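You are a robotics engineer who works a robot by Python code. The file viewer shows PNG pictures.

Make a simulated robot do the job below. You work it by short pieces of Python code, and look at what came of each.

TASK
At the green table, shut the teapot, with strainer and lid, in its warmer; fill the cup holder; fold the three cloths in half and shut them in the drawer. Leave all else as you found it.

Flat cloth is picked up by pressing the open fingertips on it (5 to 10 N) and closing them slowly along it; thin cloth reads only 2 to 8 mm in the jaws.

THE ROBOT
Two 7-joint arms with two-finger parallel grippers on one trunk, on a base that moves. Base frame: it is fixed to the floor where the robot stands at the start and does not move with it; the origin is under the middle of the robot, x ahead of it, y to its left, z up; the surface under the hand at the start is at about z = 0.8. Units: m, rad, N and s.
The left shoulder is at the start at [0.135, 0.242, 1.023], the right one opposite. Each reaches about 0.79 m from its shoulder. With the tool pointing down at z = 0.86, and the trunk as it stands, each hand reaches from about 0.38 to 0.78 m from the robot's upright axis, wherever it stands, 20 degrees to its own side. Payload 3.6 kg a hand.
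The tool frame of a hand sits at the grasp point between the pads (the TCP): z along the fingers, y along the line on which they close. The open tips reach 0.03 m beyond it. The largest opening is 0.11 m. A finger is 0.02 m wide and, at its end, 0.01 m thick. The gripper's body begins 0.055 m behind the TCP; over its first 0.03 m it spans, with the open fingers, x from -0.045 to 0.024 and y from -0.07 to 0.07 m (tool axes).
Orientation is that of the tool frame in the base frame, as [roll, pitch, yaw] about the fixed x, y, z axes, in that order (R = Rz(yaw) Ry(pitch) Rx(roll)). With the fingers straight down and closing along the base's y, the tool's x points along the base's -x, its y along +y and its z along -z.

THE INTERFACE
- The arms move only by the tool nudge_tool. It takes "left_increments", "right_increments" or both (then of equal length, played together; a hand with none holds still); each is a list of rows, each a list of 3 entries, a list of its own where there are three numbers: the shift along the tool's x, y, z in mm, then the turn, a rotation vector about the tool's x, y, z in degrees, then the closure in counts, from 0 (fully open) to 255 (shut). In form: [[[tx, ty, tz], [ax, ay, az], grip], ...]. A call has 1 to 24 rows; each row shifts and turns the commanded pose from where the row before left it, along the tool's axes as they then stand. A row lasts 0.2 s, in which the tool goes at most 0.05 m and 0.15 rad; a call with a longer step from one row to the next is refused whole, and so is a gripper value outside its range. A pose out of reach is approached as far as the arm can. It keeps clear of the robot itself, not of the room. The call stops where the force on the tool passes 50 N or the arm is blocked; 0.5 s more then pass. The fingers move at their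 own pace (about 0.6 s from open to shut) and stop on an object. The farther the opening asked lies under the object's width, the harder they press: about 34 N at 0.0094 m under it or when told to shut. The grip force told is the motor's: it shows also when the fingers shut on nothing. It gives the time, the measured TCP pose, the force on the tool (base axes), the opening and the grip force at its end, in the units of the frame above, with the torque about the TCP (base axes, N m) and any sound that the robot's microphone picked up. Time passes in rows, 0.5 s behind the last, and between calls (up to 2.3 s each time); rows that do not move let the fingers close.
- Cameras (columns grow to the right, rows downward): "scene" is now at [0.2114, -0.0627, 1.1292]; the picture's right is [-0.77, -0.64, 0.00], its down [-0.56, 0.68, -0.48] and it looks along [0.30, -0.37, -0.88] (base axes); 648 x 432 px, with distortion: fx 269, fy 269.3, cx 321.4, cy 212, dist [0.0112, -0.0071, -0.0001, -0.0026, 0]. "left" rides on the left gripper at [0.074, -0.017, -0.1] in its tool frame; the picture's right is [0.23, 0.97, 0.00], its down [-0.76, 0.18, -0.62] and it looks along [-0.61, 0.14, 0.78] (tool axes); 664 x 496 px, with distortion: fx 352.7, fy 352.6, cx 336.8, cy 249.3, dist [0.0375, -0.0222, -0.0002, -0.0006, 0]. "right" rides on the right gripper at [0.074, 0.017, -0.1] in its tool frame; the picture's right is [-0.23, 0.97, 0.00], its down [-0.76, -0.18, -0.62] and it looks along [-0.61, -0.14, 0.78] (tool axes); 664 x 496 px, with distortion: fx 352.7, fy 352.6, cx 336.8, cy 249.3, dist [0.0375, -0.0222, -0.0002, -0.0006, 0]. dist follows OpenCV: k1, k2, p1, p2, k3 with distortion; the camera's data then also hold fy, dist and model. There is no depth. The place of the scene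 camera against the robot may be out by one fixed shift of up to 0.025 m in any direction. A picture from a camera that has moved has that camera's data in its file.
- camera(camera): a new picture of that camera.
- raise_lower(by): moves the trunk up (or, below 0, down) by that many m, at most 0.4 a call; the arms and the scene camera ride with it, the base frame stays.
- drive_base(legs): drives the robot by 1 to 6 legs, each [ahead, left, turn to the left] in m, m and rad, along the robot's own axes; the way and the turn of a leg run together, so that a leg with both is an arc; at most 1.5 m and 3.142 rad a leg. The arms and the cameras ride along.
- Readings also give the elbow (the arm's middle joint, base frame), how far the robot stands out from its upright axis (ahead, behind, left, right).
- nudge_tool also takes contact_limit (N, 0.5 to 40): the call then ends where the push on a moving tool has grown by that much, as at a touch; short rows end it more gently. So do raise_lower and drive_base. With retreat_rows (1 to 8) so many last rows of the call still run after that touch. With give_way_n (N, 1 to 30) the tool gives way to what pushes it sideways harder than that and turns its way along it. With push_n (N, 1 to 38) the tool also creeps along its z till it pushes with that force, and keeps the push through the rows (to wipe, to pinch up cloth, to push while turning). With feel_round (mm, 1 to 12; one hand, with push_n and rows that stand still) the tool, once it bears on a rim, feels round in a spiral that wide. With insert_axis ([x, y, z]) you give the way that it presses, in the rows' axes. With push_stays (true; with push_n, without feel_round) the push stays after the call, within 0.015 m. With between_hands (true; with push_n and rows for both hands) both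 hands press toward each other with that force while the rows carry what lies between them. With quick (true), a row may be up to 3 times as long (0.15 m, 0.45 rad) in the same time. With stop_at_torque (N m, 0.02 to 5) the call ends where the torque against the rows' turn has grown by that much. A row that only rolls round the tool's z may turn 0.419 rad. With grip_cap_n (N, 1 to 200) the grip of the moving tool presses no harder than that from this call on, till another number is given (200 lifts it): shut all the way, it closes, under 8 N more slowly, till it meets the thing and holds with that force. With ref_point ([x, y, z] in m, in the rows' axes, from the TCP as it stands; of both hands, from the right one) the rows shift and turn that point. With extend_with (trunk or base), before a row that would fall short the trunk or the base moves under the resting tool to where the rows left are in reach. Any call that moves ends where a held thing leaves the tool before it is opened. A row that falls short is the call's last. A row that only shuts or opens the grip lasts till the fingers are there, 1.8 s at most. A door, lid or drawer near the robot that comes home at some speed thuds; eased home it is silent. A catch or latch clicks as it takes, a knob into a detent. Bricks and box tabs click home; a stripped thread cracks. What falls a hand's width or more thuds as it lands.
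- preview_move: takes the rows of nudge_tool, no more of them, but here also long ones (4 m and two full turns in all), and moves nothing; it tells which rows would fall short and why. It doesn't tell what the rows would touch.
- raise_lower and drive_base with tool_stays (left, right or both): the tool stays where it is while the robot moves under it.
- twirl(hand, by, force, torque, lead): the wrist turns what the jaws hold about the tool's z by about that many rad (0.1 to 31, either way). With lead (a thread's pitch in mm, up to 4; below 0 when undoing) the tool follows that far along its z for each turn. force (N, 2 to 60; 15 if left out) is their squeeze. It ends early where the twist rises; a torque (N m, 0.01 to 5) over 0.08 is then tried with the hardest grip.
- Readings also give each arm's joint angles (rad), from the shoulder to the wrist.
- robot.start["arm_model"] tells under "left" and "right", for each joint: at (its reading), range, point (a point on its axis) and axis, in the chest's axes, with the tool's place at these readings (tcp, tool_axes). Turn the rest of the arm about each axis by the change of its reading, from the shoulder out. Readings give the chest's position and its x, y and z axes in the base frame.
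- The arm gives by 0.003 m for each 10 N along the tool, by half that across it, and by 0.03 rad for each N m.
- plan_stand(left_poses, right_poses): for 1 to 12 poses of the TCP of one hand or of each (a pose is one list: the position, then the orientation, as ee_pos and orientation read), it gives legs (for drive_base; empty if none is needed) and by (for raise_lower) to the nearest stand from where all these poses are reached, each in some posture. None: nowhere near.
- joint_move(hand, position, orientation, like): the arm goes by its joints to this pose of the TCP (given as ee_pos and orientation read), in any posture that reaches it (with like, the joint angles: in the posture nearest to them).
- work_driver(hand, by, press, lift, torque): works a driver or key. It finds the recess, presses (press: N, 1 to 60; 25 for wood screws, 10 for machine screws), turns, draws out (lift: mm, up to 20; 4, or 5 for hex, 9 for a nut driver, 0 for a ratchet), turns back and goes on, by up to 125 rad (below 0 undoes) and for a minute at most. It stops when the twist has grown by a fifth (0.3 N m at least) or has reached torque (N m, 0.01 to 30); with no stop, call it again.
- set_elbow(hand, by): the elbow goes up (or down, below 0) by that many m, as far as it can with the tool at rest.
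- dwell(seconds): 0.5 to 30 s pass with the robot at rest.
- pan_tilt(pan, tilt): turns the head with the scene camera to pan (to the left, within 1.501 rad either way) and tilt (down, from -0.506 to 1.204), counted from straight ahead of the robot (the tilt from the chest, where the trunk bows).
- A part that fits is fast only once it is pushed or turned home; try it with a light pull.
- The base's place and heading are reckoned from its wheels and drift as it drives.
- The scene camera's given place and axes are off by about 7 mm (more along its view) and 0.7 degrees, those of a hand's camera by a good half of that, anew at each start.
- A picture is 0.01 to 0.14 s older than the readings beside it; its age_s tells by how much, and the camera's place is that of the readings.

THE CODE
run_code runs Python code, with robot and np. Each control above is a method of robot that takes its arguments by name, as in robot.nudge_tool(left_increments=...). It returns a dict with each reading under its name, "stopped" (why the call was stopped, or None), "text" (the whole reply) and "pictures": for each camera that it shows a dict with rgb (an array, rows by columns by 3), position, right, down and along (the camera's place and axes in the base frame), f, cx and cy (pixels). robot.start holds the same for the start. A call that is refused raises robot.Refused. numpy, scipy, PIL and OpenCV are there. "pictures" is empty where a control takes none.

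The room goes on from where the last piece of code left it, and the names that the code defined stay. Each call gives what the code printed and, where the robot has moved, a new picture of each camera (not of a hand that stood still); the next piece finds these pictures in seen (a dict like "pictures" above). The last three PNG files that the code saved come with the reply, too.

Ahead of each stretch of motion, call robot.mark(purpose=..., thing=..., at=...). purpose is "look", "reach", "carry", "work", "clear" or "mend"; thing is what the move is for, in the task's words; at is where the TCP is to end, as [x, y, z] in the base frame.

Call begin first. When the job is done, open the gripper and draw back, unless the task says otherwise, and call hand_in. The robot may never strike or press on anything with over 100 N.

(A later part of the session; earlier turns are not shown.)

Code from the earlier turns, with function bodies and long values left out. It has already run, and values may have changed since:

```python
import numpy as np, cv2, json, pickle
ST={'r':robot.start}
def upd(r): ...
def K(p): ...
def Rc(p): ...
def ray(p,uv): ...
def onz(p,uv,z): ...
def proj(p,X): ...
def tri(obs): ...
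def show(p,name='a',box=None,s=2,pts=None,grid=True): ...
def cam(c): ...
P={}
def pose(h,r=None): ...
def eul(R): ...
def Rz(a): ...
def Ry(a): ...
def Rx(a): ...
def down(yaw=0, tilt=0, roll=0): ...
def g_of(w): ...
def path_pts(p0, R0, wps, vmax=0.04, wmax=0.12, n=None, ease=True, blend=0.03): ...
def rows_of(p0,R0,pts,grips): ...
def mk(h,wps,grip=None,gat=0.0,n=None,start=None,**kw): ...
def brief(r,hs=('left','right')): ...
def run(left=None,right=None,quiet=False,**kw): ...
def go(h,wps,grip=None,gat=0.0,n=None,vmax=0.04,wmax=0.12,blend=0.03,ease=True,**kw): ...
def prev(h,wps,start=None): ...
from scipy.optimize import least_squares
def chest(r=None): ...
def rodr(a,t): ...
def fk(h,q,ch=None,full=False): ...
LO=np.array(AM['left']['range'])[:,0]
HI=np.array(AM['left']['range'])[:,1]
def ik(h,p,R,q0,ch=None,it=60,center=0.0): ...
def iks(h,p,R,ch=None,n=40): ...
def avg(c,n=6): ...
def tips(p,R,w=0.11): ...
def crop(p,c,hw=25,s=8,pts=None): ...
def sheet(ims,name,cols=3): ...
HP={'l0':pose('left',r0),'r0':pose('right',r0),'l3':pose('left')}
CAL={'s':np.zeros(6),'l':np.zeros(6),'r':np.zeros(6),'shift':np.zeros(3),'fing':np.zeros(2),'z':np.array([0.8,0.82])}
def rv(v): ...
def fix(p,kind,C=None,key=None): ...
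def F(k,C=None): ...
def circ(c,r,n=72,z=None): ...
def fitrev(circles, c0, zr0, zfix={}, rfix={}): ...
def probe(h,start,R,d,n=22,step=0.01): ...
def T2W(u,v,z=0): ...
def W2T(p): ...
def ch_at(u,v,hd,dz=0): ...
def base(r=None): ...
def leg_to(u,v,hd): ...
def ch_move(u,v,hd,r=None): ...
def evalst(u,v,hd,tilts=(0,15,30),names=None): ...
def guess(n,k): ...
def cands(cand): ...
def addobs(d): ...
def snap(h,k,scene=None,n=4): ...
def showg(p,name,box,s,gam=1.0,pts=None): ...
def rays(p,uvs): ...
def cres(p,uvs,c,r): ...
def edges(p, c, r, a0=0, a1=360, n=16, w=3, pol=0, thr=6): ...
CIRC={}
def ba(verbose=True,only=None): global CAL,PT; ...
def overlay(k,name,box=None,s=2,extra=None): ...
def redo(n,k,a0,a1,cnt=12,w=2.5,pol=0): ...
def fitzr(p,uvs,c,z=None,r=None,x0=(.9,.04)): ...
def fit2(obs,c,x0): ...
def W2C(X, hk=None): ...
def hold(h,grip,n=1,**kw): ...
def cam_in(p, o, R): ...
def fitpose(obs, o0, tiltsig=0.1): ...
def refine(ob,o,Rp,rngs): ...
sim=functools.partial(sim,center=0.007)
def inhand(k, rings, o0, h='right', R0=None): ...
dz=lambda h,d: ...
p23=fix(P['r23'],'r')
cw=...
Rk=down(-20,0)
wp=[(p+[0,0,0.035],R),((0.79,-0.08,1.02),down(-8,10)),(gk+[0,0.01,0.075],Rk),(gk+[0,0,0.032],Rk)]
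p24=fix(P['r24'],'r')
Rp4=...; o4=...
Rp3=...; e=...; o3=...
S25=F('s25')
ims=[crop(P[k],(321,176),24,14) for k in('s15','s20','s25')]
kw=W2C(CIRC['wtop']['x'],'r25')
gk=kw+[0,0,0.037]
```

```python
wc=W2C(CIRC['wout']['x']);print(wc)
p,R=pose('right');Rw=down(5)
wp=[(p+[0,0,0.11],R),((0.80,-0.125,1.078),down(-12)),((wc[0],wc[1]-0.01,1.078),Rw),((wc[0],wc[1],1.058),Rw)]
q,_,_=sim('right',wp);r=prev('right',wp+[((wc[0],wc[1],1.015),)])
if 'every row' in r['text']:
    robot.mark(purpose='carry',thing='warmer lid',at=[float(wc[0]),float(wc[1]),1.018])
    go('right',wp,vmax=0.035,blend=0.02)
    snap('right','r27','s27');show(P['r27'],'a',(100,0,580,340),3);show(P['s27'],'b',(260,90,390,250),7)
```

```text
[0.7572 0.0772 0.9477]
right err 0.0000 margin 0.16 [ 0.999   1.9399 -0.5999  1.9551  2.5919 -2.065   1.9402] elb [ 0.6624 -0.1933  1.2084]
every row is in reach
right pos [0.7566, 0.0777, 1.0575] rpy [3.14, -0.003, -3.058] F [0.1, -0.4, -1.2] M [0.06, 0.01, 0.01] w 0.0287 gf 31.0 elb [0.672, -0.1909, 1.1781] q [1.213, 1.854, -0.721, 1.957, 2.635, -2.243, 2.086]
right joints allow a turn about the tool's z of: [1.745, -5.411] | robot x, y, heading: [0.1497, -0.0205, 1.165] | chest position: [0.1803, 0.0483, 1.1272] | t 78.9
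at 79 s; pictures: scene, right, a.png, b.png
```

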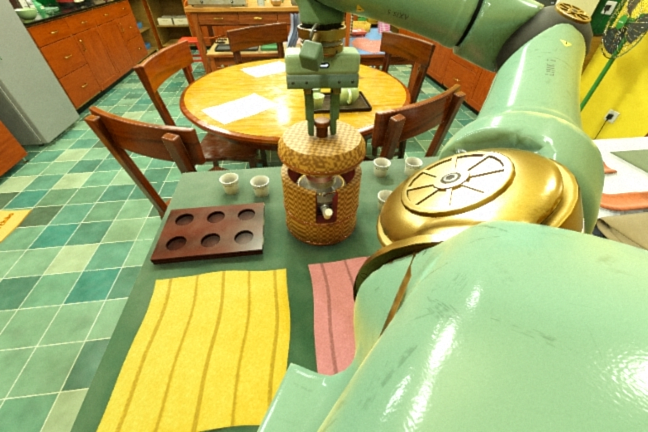

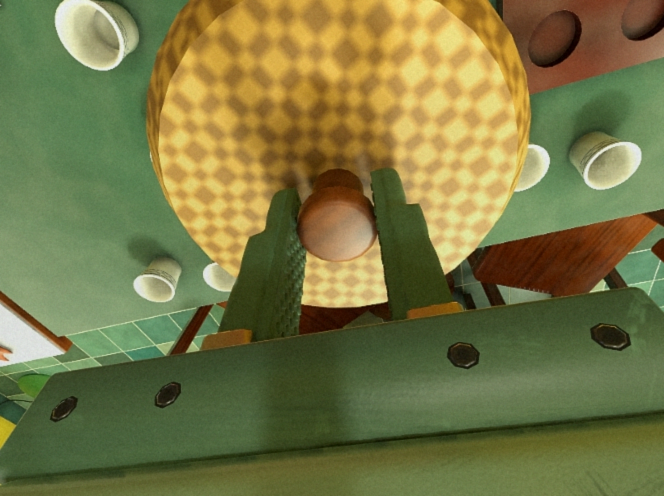

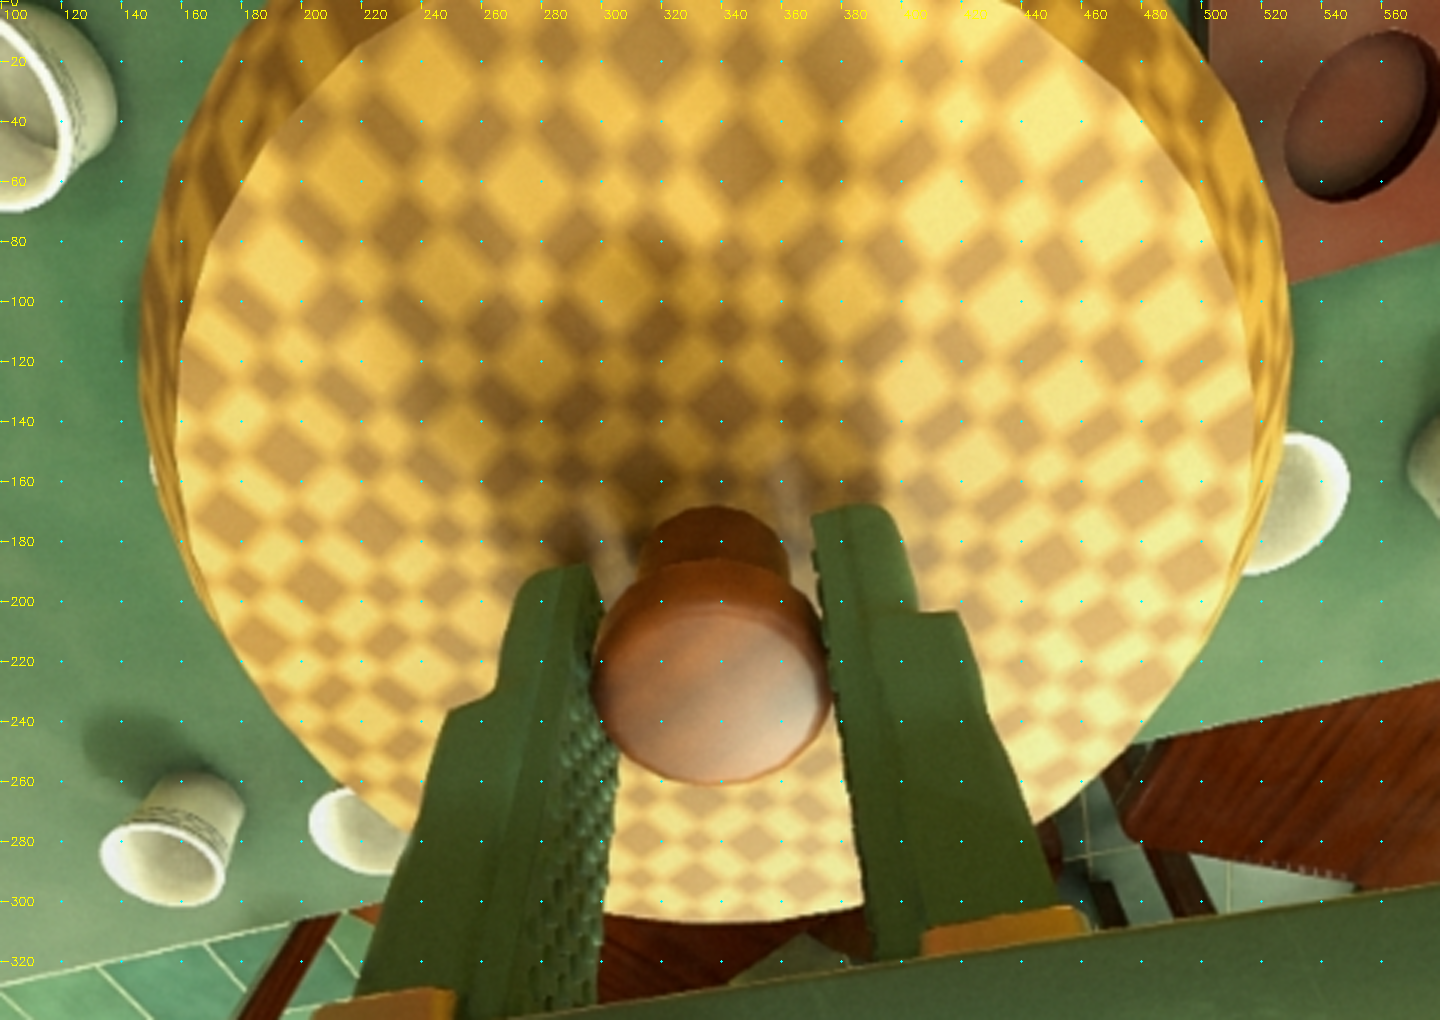

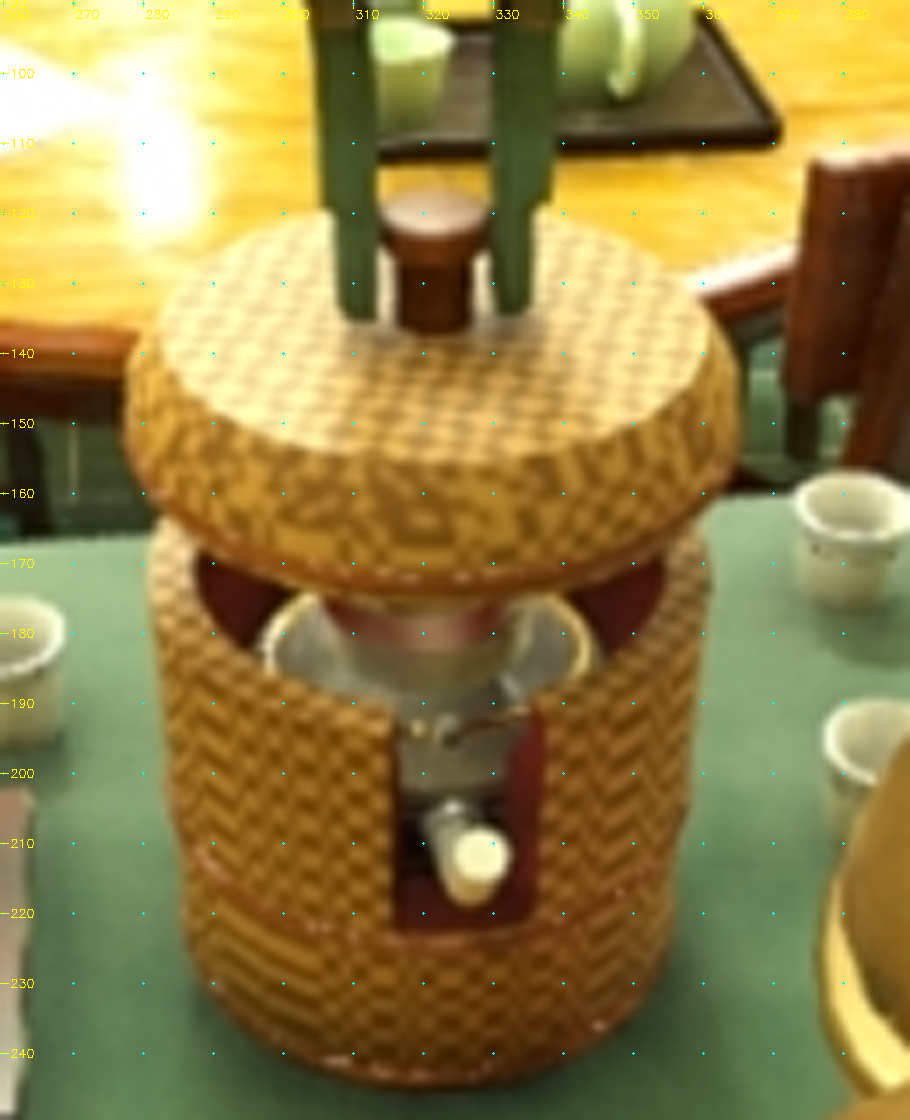

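```python
p27=fix(P['r27'],'r');tp,tR=HP['r27']
o,Rp,e=fitpose([(p27,[(240,1),(200,28),(170,78),(158,150),(170,205),(205,255),(337,307),(470,254),(505,205),(517.5,145),(503,72),(470,25),(437,2)],0,.0725)],tp-[0,0,.037],0.02);print(o,Rp[:,2],e,o-tp)
foot=o+Rp@[0,0,-.033];d=np.array([wc[0]-foot[0],wc[1]-foot[1],0]);print(d)
d=np.clip(d,-.003,.003)
r=go('right',[(tp+d+[0,0,-0.015],Rw),(np.r_[(tp+d)[:2],1.010],)],vmax=0.005,ease=False,blend=0.002,contact_limit=4)
snap('right','r28','s28');show(P['s28'],'b',(260,90,390,250),7)
```

```text
[0.7572 0.0775 1.0216] [0.0117 0.0051 0.9999] 1.0023589503018162 [ 0.0006 -0.0002 -0.0359]
[ 0.0004 -0.0002  0.    ]
STOPPED: stopped in row 10 (right hand): the force on the tool changed by as much as was asked; the commanded pose now lies on the row's line, as far along as the tool got
right pos [0.7578, 0.0772, 1.0174] rpy [3.142, -0.004, -3.049] F [-0.3, -0.3, -1.1] M [0.04, -0.04, 0.0] w 0.0287 gf 30.9 elb [0.67, -0.197, 1.17] q [1.302, 1.862, -0.925, 2.0, 2.475, -2.073, 1.969]
right joints allow a turn about the tool's z of: [1.92, -5.585] | robot x, y, heading: [0.1497, -0.0205, 1.165] | chest position: [0.1801, 0.0481, 1.1274] | stopped in row 10 (right hand): the force on the tool changed by as much as was asked; the commanded pose now lies on the row's line, as far along as the tool got | t 81.5
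at 81 s; pictures: scene, right, b.png
```

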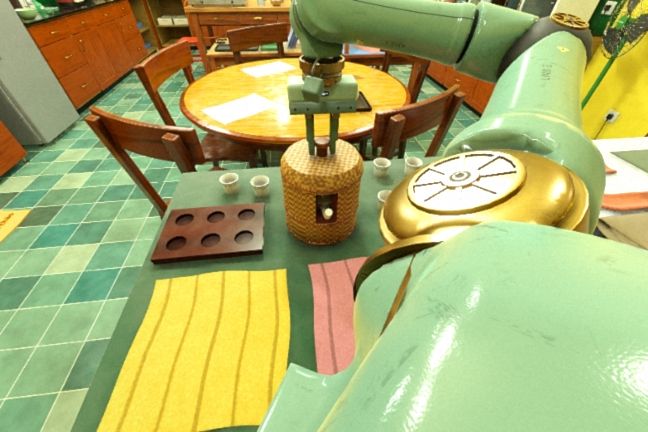

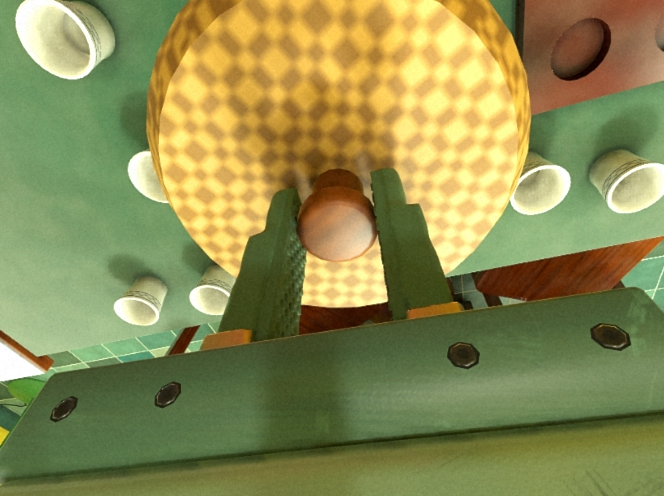

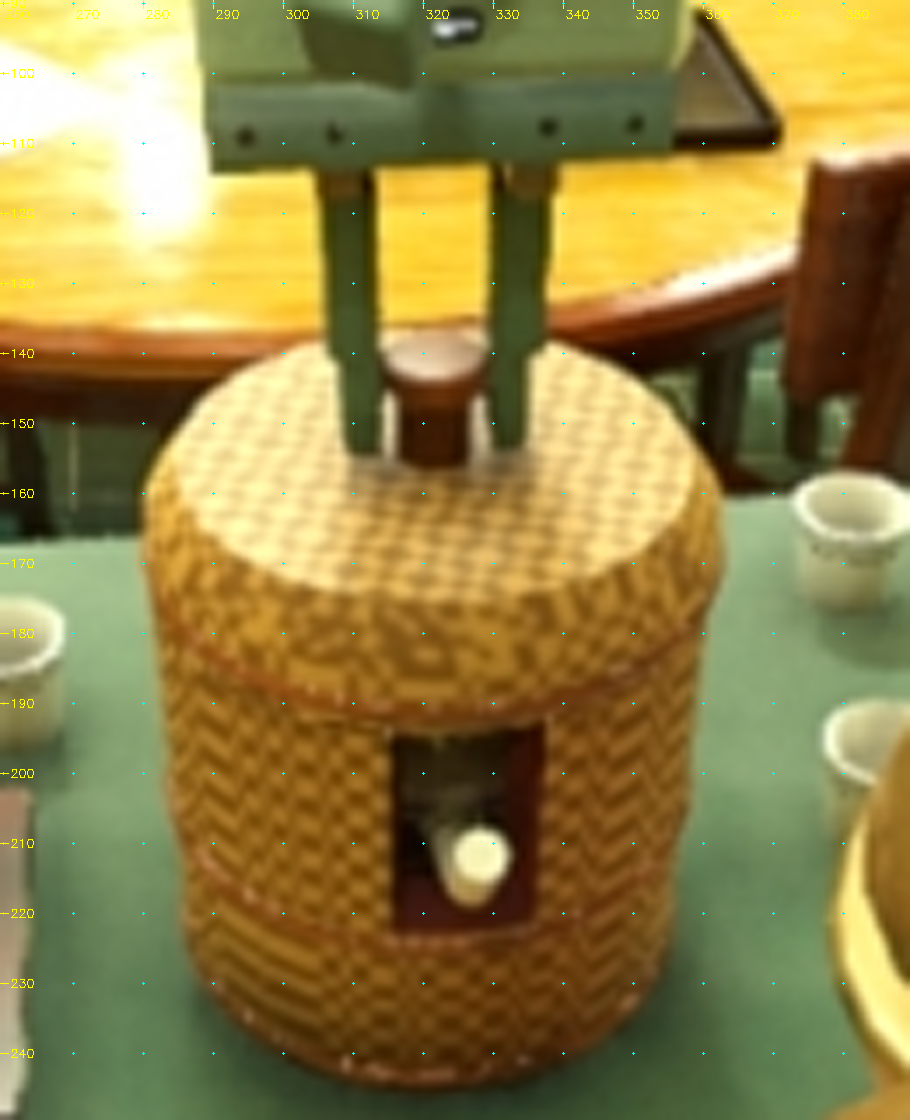

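```python
cup0=dict(A=(0.704,-0.106),B=(0.81,-0.084),C=(0.945,-0.09),D=(0.945,-0.176),E=(0.846,0.231),F=(0.856,0.311))
views=dict(A=['r27','r28','r8'],B=['r8','r9','r22','r10'],C=['r8','r11','r17','r22'],D=['r8','r27','r28','r22'],E=['l4','l3','r28'],F=['l4','r7','r14','r16','r27','r22'])
ims=[]
for n,ks in views.items():
    for k in ks:
        p=F(k);U=proj(p,circ((*cup0[n],.843),.0245,24));hw=45
        im=crop(p,U.mean(0),hw,3,U);cv2.putText(im,n+' '+k,(60,250),0,0.7,(0,0,255),2);ims.append(im)
sheet(ims,'a',5)
```

```text
at 81 s; pictures: a.png
```

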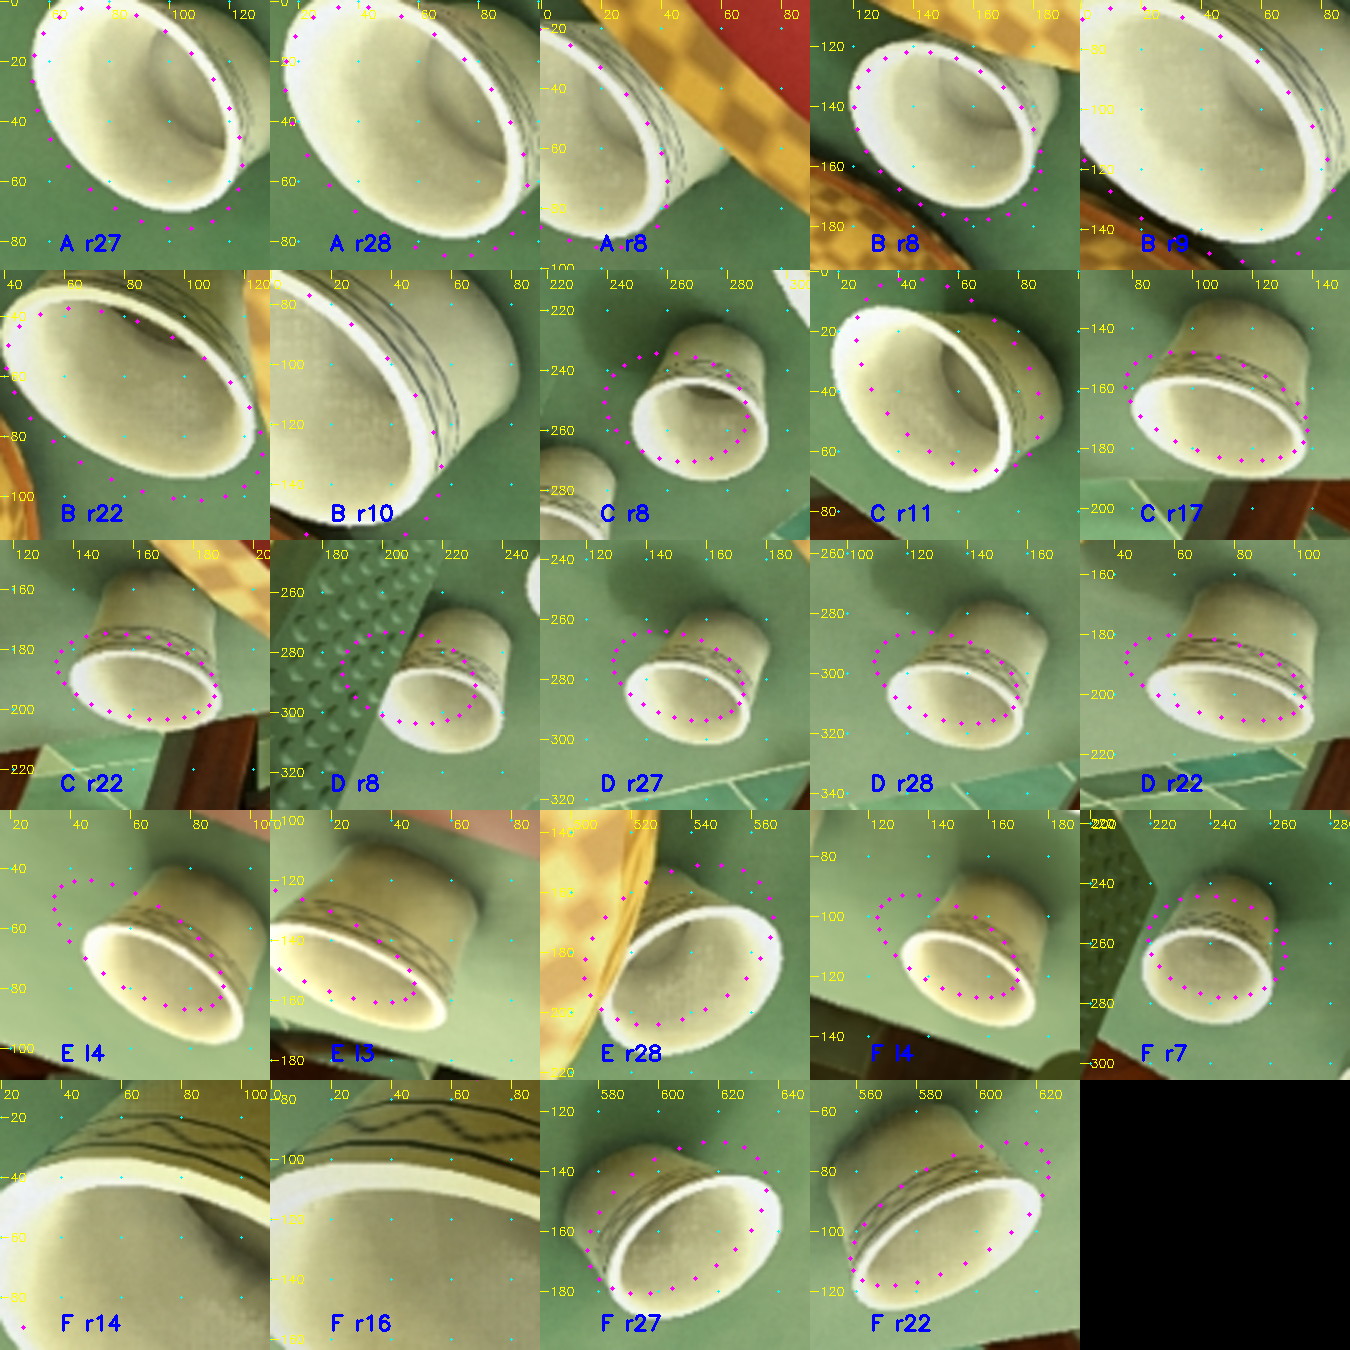

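```python
cen=dict(A=[('r27',(89,33)),('r28',(56,38)),('s3',(368.4,220.2))],B=[('r8',(149,146)),('r22',(81,62)),('s3',(352.6,192.7))],C=[('r8',(270.5,259.5)),('r11',(48,43)),('r17',(109,173))],D=[('r27',(153.5,288)),('r22',(79,202.5)),('r8',(220,300))],E=[('l4',(71,78.5)),('r28',(541,189.5)),('s3',(221,180.7))],F=[('l4',(153.5,120.5)),('r7',(239,270.5)),('r27',(612,165))])
for n in('neck','neckin','shoulder','str','tl','wtop','wk','wrim'): CIRC[n]['old']=True
for n,l in cen.items():
    X,e=tri([(F(k),uv) for k,uv in l]);print(n,X,e)
    CIRC['c'+n]=dict(x=np.r_[X,.0245],obs={})
    if n!='A': CIRC['c'+n]['same']=('cA',(2,3))
def cupedges(n,k,w=3):
    x=CIRC[n]['x'];p=F(k);E=edges(p,x[:3],x[3],0,360,18,w,-1,thr=15)
    if len(E)>5:
        res=np.abs(cres(p,E,x[:3],x[3]));CIRC[n]['obs'][k]=E
for n,ks in dict(A=['r27','r28','s3'],B=['r8','r22','s3'],C=['r8','r11','r17','r22','s3'],D=['r27','r22','s3'],E=['l4','s3','s7'],F=['l4','r7','r27','r22','r14','s7']).items():
    for k in ks: cupedges('c'+n,k,4 if k[0]!='s' else 2)
holes0=dict(a=(0.6683,0.3824),b=(0.6789,0.3133),c=(0.6884,0.2435),d=(0.7395,0.3924),e=(0.7508,0.3238),f=(0.7599,0.2543))
import time;t0=time.time();ba(False);print(time.time()-t0)
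for n in 'ABCDEF':
    for k in list(CIRC['c'+n]['obs']): cupedges('c'+n,k,2)
ba(False)
for n in 'ABCDEF': print(n,CIRC['c'+n]['x'],{k:round(float(np.sqrt(np.mean(np.square(cres(F(k),u,CIRC['c'+n]['x'][:3],CIRC['c'+n]['x'][3]))))),2) for k,u in CIRC['c'+n]['obs'].items()})
print({k:v for k,v in CAL.items()})
overlay('r7','a',(200,20,500,300),4,np.vstack([circ((*v,.819),.021,36) for v in holes0.values()]))
overlay('r14','b',(0,0,200,170),6)
```

```text
A [ 0.6996 -0.1051  0.8415] [array([-0.2,  0.7]), array([-0.8, -0.3]), array([-0.3,  0.2])]
B [ 0.8052 -0.0839  0.8407] [array([-0.7, -0.2]), array([0.9, 1.6]), array([-0. ,  0.3])]
C [ 0.9588 -0.0937  0.8387] [array([0.1, 0.6]), array([-0. , -1.2]), array([1.1, 0.3])]
D [ 0.9683 -0.1882  0.8343] [array([-0.3,  0.9]), array([-0.1, -0.4]), array([ 0. , -0.7])]
E [0.8575 0.2372 0.843 ] [array([-0. , -0.7]), array([-1.1,  0.5]), array([-0.4, -0.2])]
F [0.8665 0.3187 0.8435] [array([-0.6, -0.3]), array([1.5, 0. ]), array([-0.8,  1.3])]
154.3732783794403
A [ 0.7022 -0.1063  0.8412  0.0242] {'r27': 0.16, 'r28': 0.17, 's3': 0.28}
B [ 0.8066 -0.0834  0.8412  0.0241] {'r8': 0.3, 'r22': 0.21, 's3': 0.28}
C [ 0.957  -0.0918  0.8411  0.0242] {'r8': 0.25, 'r11': 0.25, 'r17': 0.57, 'r22': 0.33, 's3': 0.27}
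D [ 0.9631 -0.1822  0.8412  0.0242] {'r27': 0.15, 'r22': 0.26, 's3': 0.45}
E [0.8609 0.2379 0.8412 0.0243] {'l4': 0.17, 's3': 0.27, 's7': 0.21}
F [0.8699 0.32   0.8413 0.0243] {'l4': 0.19, 'r7': 0.28, 'r27': 0.21, 'r22': 0.15, 'r14': 0.75, 's7': 0.29}
{'s': array([ 0.0027, -0.0004, -0.0114, -0.0023,  0.0012, -0.0037]), 'l': array([-0.0026, -0.0004, -0.0011, -0.0067,  0.0065, -0.0009]), 'r': array([ 0.0005, -0.0015,  0.0036, -0.0021, -0.0021, -0.0061]), 'shift': array([ 0.0058, -0.0082, -0.0118]), 'fing': array([ 0.0003, -0.0007]), 'z': array([0.7994, 0.8167]), 'h_l0': array([-0.002 ,  0.002 ,  0.0007]), 'h_r0': array([-0.0012,  0.0006, -0.0007]), 'h_l3': array([-0.0006, -0.0016, -0.0034]), 'h_l4': array([-0.0008, -0.0003, -0.0015]), 'h_r4': array([-0.0014,  0.0008, -0.0013]), 'h_r7': array([ 0.0016, -0.0025, -0.0008]), 'h_r8': array([-0.0005, -0.0001,  0.0008]), 'h_r9': array([-0.0014,  0.0005,  0.0006]), 'h_r10': array([-0.,  0.,  0.]), 'h_r11': array([ 0.0008, -0.0014,  0.    ]), 'h_r12': array([ 0.001 , -0.0009,  0.0003]), 'h_r13': array([ 0.0009, -0.0008, -0.0001]), 'h_r14': array([0.0011, 0.0005, 0.0006]), 'h_r15': array([-0.,  0.,  0.]), 'h_r16': array([ 0.,  0., -0.]), 'h_r17': array([0.0005, 0.0003, 0.0001]), 'h_r18': array([ 0., -0., -0.]), 'h_r19': array([-0.0003,  0.0002, -0.0004]), 'h_r20': array([-0.0017,  0.0034,  0.0014]), 'h_r21': array([ 0.,  0., -0.]), 'h_r22': array([ 0.0005, -0.0001,  0.0007]), 'h_r23': array([ 0.,  0., -0.]), 'h_r24': array([-0., -0.,  0.]), 'h_r25': array([0.0007, 0.0018, 0.001 ]), 'h_r26': array([ 0., -0.,  0.]), 'h_r27': array([ 0.0015, -0.0013,  0.0005]), 'h_r28': array([ 0.0011, -0.0002,  0.001 ]), 'st_1': array([ 0.0022, -0.0012,  0.0006])}
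at 81 s; pictures: a.png, b.png
```

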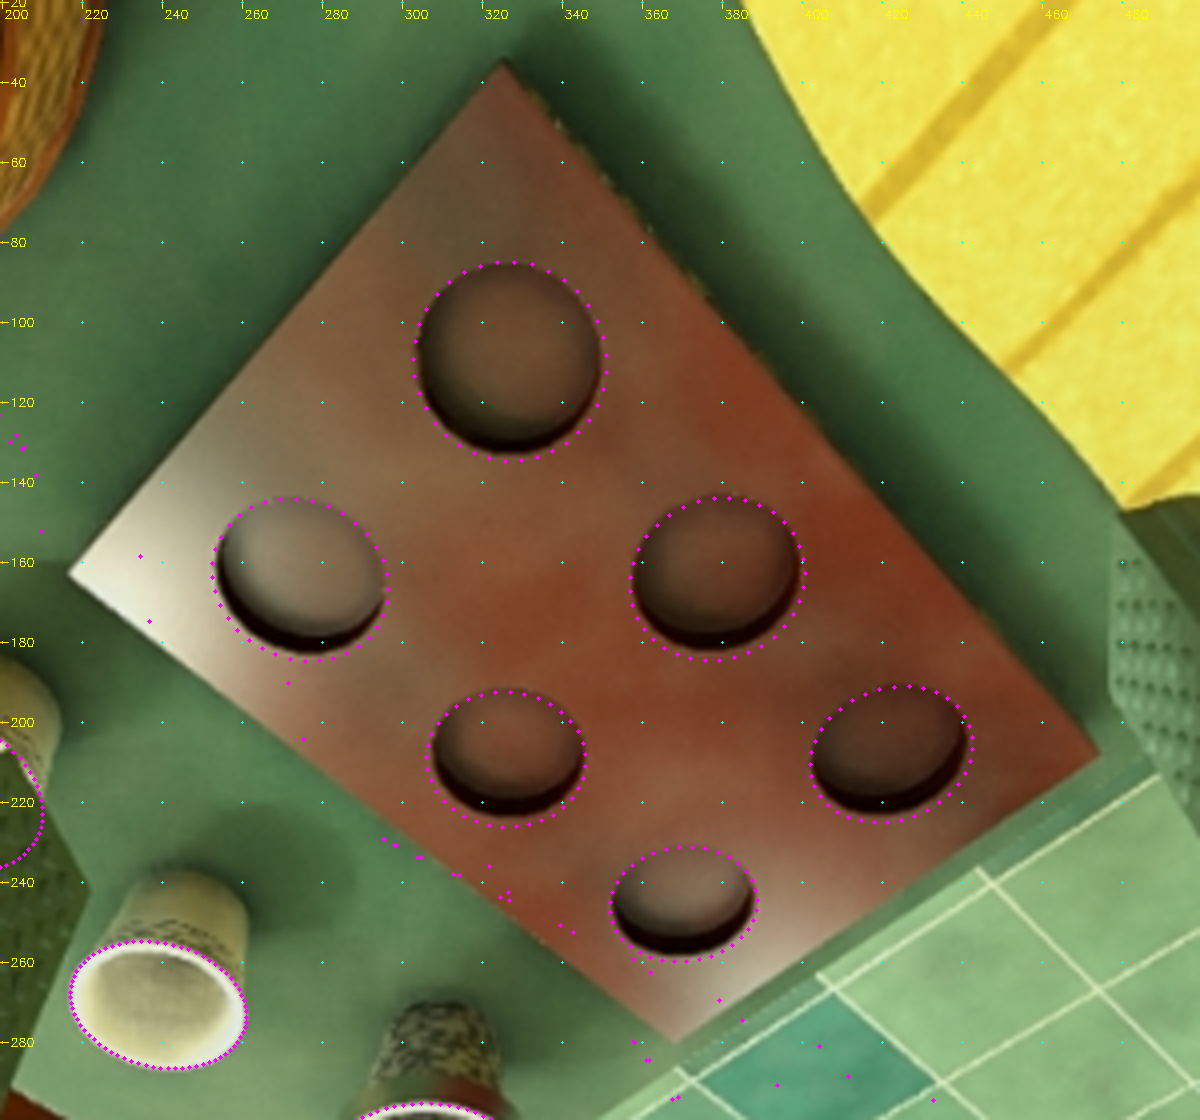

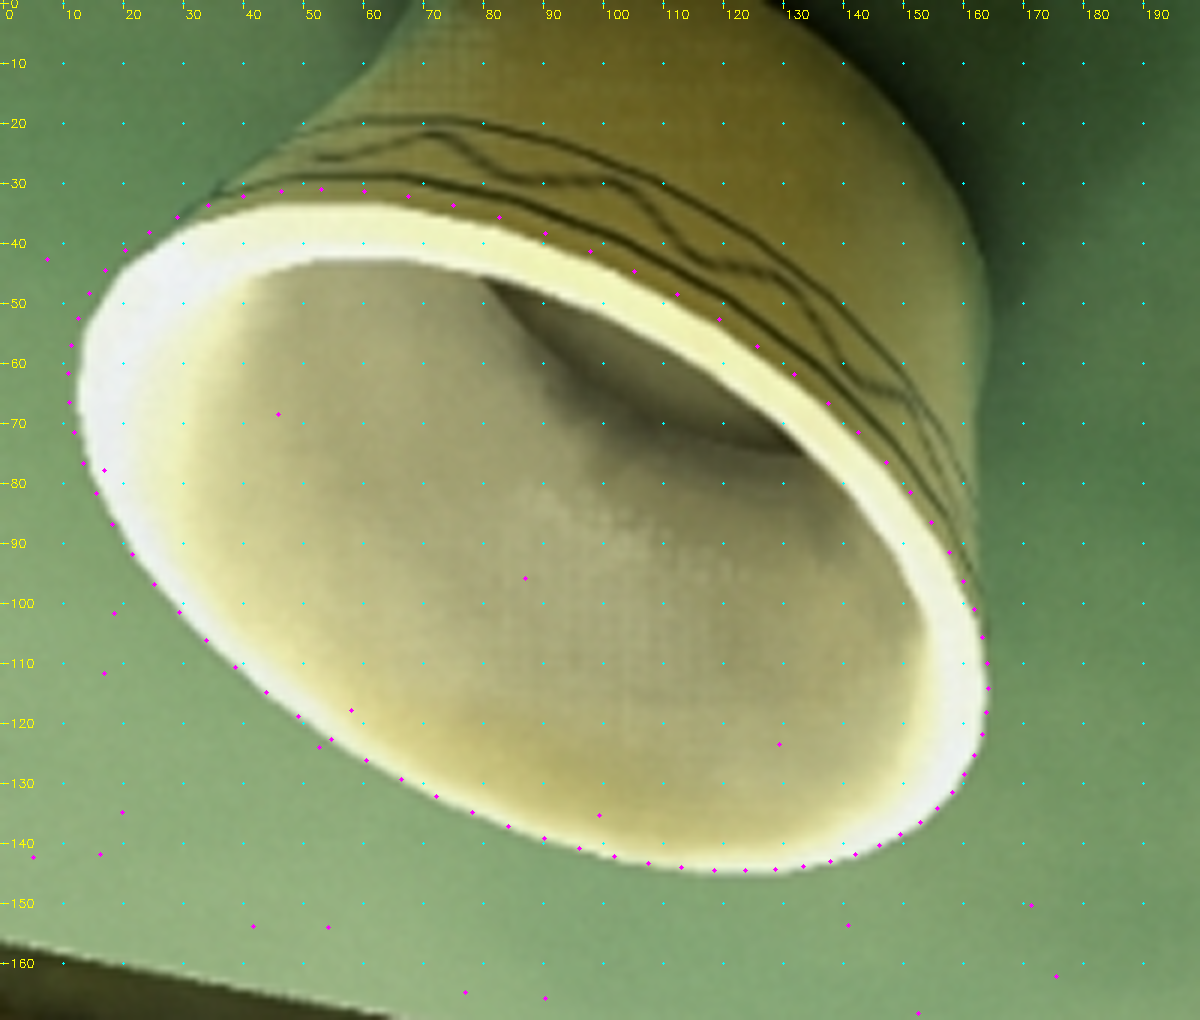

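```python
ZH=CAL['z'][1];HOLE={}
for n,v in holes0.items():
    x=np.r_[v,.0198]
    for w_ in(3,2):
        ob=[(F(k),edges(F(k),(x[0],x[1],ZH),x[2],0,360,20,w_,1,thr=8)) for k in('r7',)]
        x=least_squares(lambda x:np.concatenate([cres(p,u,(x[0],x[1],ZH),x[2]) for p,u in ob]),x,x_scale=.002,loss='soft_l1',f_scale=.5).x
    HOLE[n]=np.array([x[0],x[1],ZH]);print(n,x,W2T(HOLE[n]),W2C(HOLE[n]))
print('hole floor',fitzr(F('r7'),[(326,219.5),(315,216.5),(338,216)],HOLE['e'],r=.0198,x0=(.81,.02)))
print('cup foot',fitzr(F('r14'),[(140,8),(155,24),(163,45),(130,1.5)],CIRC['cF']['x'],z=.801,x0=(.8,.017)))
CUP={n:W2C(CIRC['c'+n]['x']) for n in 'ABCDEF'}
def segd(a,b,f,n=12): return min(f(a+(b-a)*t) for t in np.linspace(0,1,n))
def dcyl(p,c,r,z):
    dr=max(np.hypot(p[0]-c[0],p[1]-c[1])-r,0);return np.hypot(dr,max(p[2]-z,0))
def dwarm(p): return min(dcyl(p,wc,.085,.984),dcyl(p,wc,.017,1.015),dcyl(p,(.67,.063),.025,.93))
def simc(h,wps,q0=None,obst=dwarm,held=None,start=None,ch=None,vmax=.04,blend=.03):
    q=np.array(q0 if q0 is not None else ST['r'][h+'_joint angles']);p0,R0=start if start else fk(h,q,ch)
    pts,_,_=path_pts(p0,R0,wps,ease=False,vmax=0.02,wmax=.06,blend=blend);sg=1 if h=='right' else -1
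    err=0;m=9;da=dh=dc=9
    for p,R in pts:
        q,e=ik(h,p,R,q,ch,it=30,center=0.004);err=max(err,e);m=min(m,np.min(np.minimum(q-LO,HI-q)));J=fk(h,q,ch,True)[2]
        da=min(da,segd(J[1],J[3],obst)-.05,segd(J[3],J[5],obst)-.045,segd(J[5],p-R[:,2]*.1,obst)-.05)
        hp=[(x,y,z) for x in(-.045,.024) for y in(-.062,0,.062) for z in(-.055,-.1)]+[(x,y,.03) for x in(-.01,.01) for y in(-.045,.045)]
        dh=min(dh,min(obst(p+R@np.array(v)) for v in hp),obst(p+R@np.array([.078,sg*.017,-.103]))-.028)
        if held is not None: dc=min(dc,obst(p+R@held-[0,0,.04])-.018,obst(p+R@held)-.025)
    print(' err %.4f m %.2f arm %.3f hand %.3f held %.3f'%(err,m,da,dh,dc),q.round(2),'elb',J[3].round(3));return q
PLAN=[('D','d',-15,50,12),('F','e',30,45,12),('E','f',10,35,8),('C','a',-8,52,10),('B','b',-8,48,0),('A','c',-15,42,0)]
def gpose(c,yaw,t): R=down(yaw,t);return np.array(c)+[0,0,-0.002]-R@[0,0,0.018],R
q=np.array(ST['r']['right_joint angles'])
for cn,hn,y0,y1,t in PLAN:
    g0,R0=gpose(CUP[cn],y0,t);g1,R1=gpose(W2C(HOLE[hn])+[0,0,.034],y1,t);p,R=fk('right',q);print(cn,hn)
    right=cn in 'ABCD';mid=down(15,t*.5)
    if cn=='D': w1=[(p+[0,0,.05],),((.90,-.10,1.04),),(g0+[0,0,.08],R0),(g0,)]
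    elif right: w1=[(p+[0,0,.08],),((.745,.23,1.075),down(35,t*.5)),((.79 if cn!='C' else .85,-.04,1.075),down(0,t)),(g0+[0,0,.12],R0),(g0,)]
    else: w1=[(p+[0,0,.05],),(g0+[0,0,.055],R0),(g0,)]
    q=simc('right',w1,q)
    if cn in 'CD': w2=[(g0+[0,0,.09],),((.92,.02,1.03),down(10,t)),((.86,.22,1.02),down(35,t)),(g1+[0,0,.08],R1),(g1,)]
    elif right: w2=[(g0+[0,0,.17],),((.77,-.04,1.10),down(0,t)),((.735,.19,1.10),down(30,t)),(g1+[0,0,.12],R1),(g1,)]
    else: w2=[(g0+[0,0,.065],),(g1+[0,0,.06],R1),(g1,)]
    q=simc('right',w2,q,held=np.array([0,0,.016]))
```

```text
a [0.6683 0.3822 0.0202] [0.7171 0.2801 0.8167] [0.6663 0.383  0.8167]
b [0.6785 0.3126 0.0202] [0.717  0.2098 0.8167] [0.6765 0.3134 0.8167]
c [0.6888 0.2434 0.0202] [0.717  0.1398 0.8167] [0.6867 0.2442 0.8167]
d [0.7395 0.3928 0.0203] [0.7891 0.2801 0.8167] [0.7376 0.3936 0.8167]
e [0.7499 0.3234 0.0202] [0.7892 0.21   0.8167] [0.7479 0.3242 0.8167]
f [0.7601 0.2539 0.0203] [0.7891 0.1397 0.8167] [0.758  0.2547 0.8167]
hole floor (array([0.8091, 0.02  ]), np.float64(0.5637080966758081))
cup foot (array([0.8   , 0.0183]), np.float64(0.7900320902683885))
D d
 err 0.0000 m 0.23 arm 0.073 hand 0.018 held 9.000 [ 1.68  1.96 -1.84  1.15  1.98 -1.28  1.  ] elb [ 0.649 -0.232  1.125]
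 err 0.0000 m 0.55 arm 0.003 hand 0.052 held 0.038 [ 1.34  0.88 -1.11  1.4   1.69 -1.78  1.3 ] elb [0.695 0.072 1.043]
F e
 err 0.0000 m 0.96 arm -0.007 hand 0.095 held 9.000 [ 1.33  1.   -1.09  1.12  1.69 -1.68  1.23] elb [0.708 0.037 1.054]
 err 0.0000 m 0.85 arm 0.002 hand 0.084 held 0.136 [ 1.29  1.11 -1.14  1.64  1.73 -1.73  1.41] elb [0.714 0.004 1.058]
E f
 err 0.0000 m 0.85 arm 0.001 hand 0.033 held 9.000 [ 1.3   1.24 -1.18  1.37  1.83 -1.7   1.63] elb [ 0.719 -0.032  1.075]
 err 0.0000 m 0.73 arm 0.011 hand 0.019 held 0.065 [ 1.29  1.3  -1.2   1.77  1.83 -1.71  1.54] elb [ 0.72  -0.05   1.081]
C a
 err 0.0000 m 0.23 arm 0.022 hand 0.019 held 9.000 [ 1.96  1.88 -1.94  1.26  1.88 -1.47  1.15] elb [ 0.664 -0.211  1.1  ]
 err 0.0000 m 0.66 arm 0.019 hand 0.051 held 0.038 [ 1.52  0.91 -1.42  1.63  1.79 -1.71  1.5 ] elb [0.702 0.072 1.073]
B b
 err 0.0026 m 0.03 arm 0.026 hand 0.015 held 9.000 [ 1.8   2.17 -1.83  1.86  1.97 -1.61  1.49] elb [ 0.601 -0.278  1.112]
 err 0.0000 m 0.14 arm 0.032 hand 0.015 held 0.011 [-0.88  2.26  0.65  1.7   2.17 -1.2   1.26] elb [0.699 0.063 1.201]
A c
 err 0.0000 m 0.05 arm 0.057 hand 0.023 held 9.000 [ 1.62  2.43 -1.83  2.26  1.85 -1.45  1.68] elb [ 0.531 -0.317  1.15 ]
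 err 0.0000 m 0.03 arm 0.046 hand 0.030 held 0.011 [-0.69  2.07  0.47  1.91  2.06 -1.2   1.38] elb [ 0.712 -0.004  1.203]
at 81 s; pictures: none, as the robot has not moved
```

```python
MV=[([1.1,1.894,-0.99,2.039,2.234,-1.702,0.733],[1.199,0.744,-0.583,1.164,1.346,-1.85,1.054],.062,[((0.775,0.22,1.01),down(55,10)),((0.8268,0.3982,0.9457),down(45,22)),((0.8308,0.4022,0.9037),)]),
([1.679,0.909,-1.669,1.134,1.696,-1.278,1.047],[2.244,1.936,-1.569,2.307,2.232,-2.293,1.855],.06,[((0.80,0.24,1.06),down(35,22)),((0.7479,0.0845,1.0563),down(25,22)),((0.7479,0.0745,1.0363),)]),
([2.285,2.032,-1.841,2.363,1.897,-2.053,1.721],[2.615,2.196,-1.592,0.955,1.129,-1.669,0.859],.06,[((0.83,-0.10,1.03),down(-5,22)),((0.952,-0.333,0.932),down(-30,25)),((0.964,-0.34,0.877),)]),
([2.641,2.192,-1.658,0.846,1.091,-1.522,0.773],[2.056,1.909,-1.492,2.361,2.112,-2.241,2.115],.05,[((0.86,-0.13,1.04),down(-10,25)),((0.7492,0.0663,1.0443),down(12,25)),((0.7492,0.0763,1.0243),)]),
([2.084,1.946,-1.655,2.382,1.922,-2.1,2.044],[2.232,2.414,-1.606,1.649,2.133,-2.361,1.597],.035,[((0.79,-0.08,1.02),down(-8,10)),((0.8183,-0.2104,0.954),down(-20)),((0.8183,-0.2204,0.911),)]),
([2.334,2.442,-1.682,1.628,2.016,-2.327,1.531],[1.213,1.854,-0.721,1.957,2.635,-2.243,2.086],.11,[((0.80,-0.125,1.078),down(-12)),((.7572,.0672,1.078),down(5)),((.7572,.0772,1.058),)]),
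([-0.038,2.374,0.11,1.983,2.628,-1.318,0.775],[0.298,2.149,-0.496,1.518,2.639,-1.522,1.73],0.0,[((0.865,0.07,1.03),down(-25))])]
def ik2(h,p,R,q0,ch=None,W=np.ones(7),kc=0.0,lim=0.04):
    q=np.array(q0,float)
    for k in range(25):
        pp,RR,pts,axs=fk(h,q,ch,True);e=np.r_[p-pp,0.3*cv2.Rodrigues(R@RR.T)[0].ravel()]
        if np.linalg.norm(e)<2e-4 and k>0: break
        J=np.vstack([np.cross(axs,pp-pts).T,0.3*axs.T]);act=1/W
        for _ in range(3):
            Ji=(J*act).T@np.linalg.inv((J*act)@J.T+2e-5*np.eye(6));dq=Ji@e
            if k==0 and kc: dq+=(np.eye(7)-Ji@J)@(-kc*(q-(LO+HI)/2)*(act>0))
            bad=((q+dq<LO+lim)&(dq<0))|((q+dq>HI-lim)&(dq>0))
            if not(bad&(act>0)).any(): break
            act=act*(~bad)
        dq*=min(1,0.3/max(np.abs(dq).max(),1e-9));q=np.clip(q+dq,LO+lim-.01,HI-lim+.01)
    return q,np.linalg.norm(e)
def replay(**kw):
    out=[]
    for q0,q1,up,w in MV:
        p0,R0=fk('right',q0);pts,_,_=path_pts(p0,R0,([(p0+[0,0,up],)] if up else [])+w,ease=False,vmax=.02,wmax=.06,blend=.02);q=np.array(q0)
        for p,R in pts: q,e=ik2('right',p,R,q,**kw)
        out.append(fk('right',q,full=True)[2][3][2]-fk('right',q1,full=True)[2][3][2])
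    return np.array(out)
for kc in(0,0.003,0.01): print(kc,replay(kc=kc))
print(replay(W=np.array([2,2,1.5,1.5,1,1,1.])))
```

```text
0 [-0.0051  0.0016 -0.0035 -0.0049 -0.0133 -0.016   0.035 ]
0.003 [-0.0058  0.0098  0.0117  0.0091  0.0115 -0.0012  0.0346]
0.01 [-0.0062  0.0281  0.0513  0.0408  0.0663  0.0399  0.0348]
[ 0.0056  0.0126  0.0012 -0.0154 -0.0115 -0.0293  0.0339]
at 81 s; pictures: none, as the robot has not moved
```

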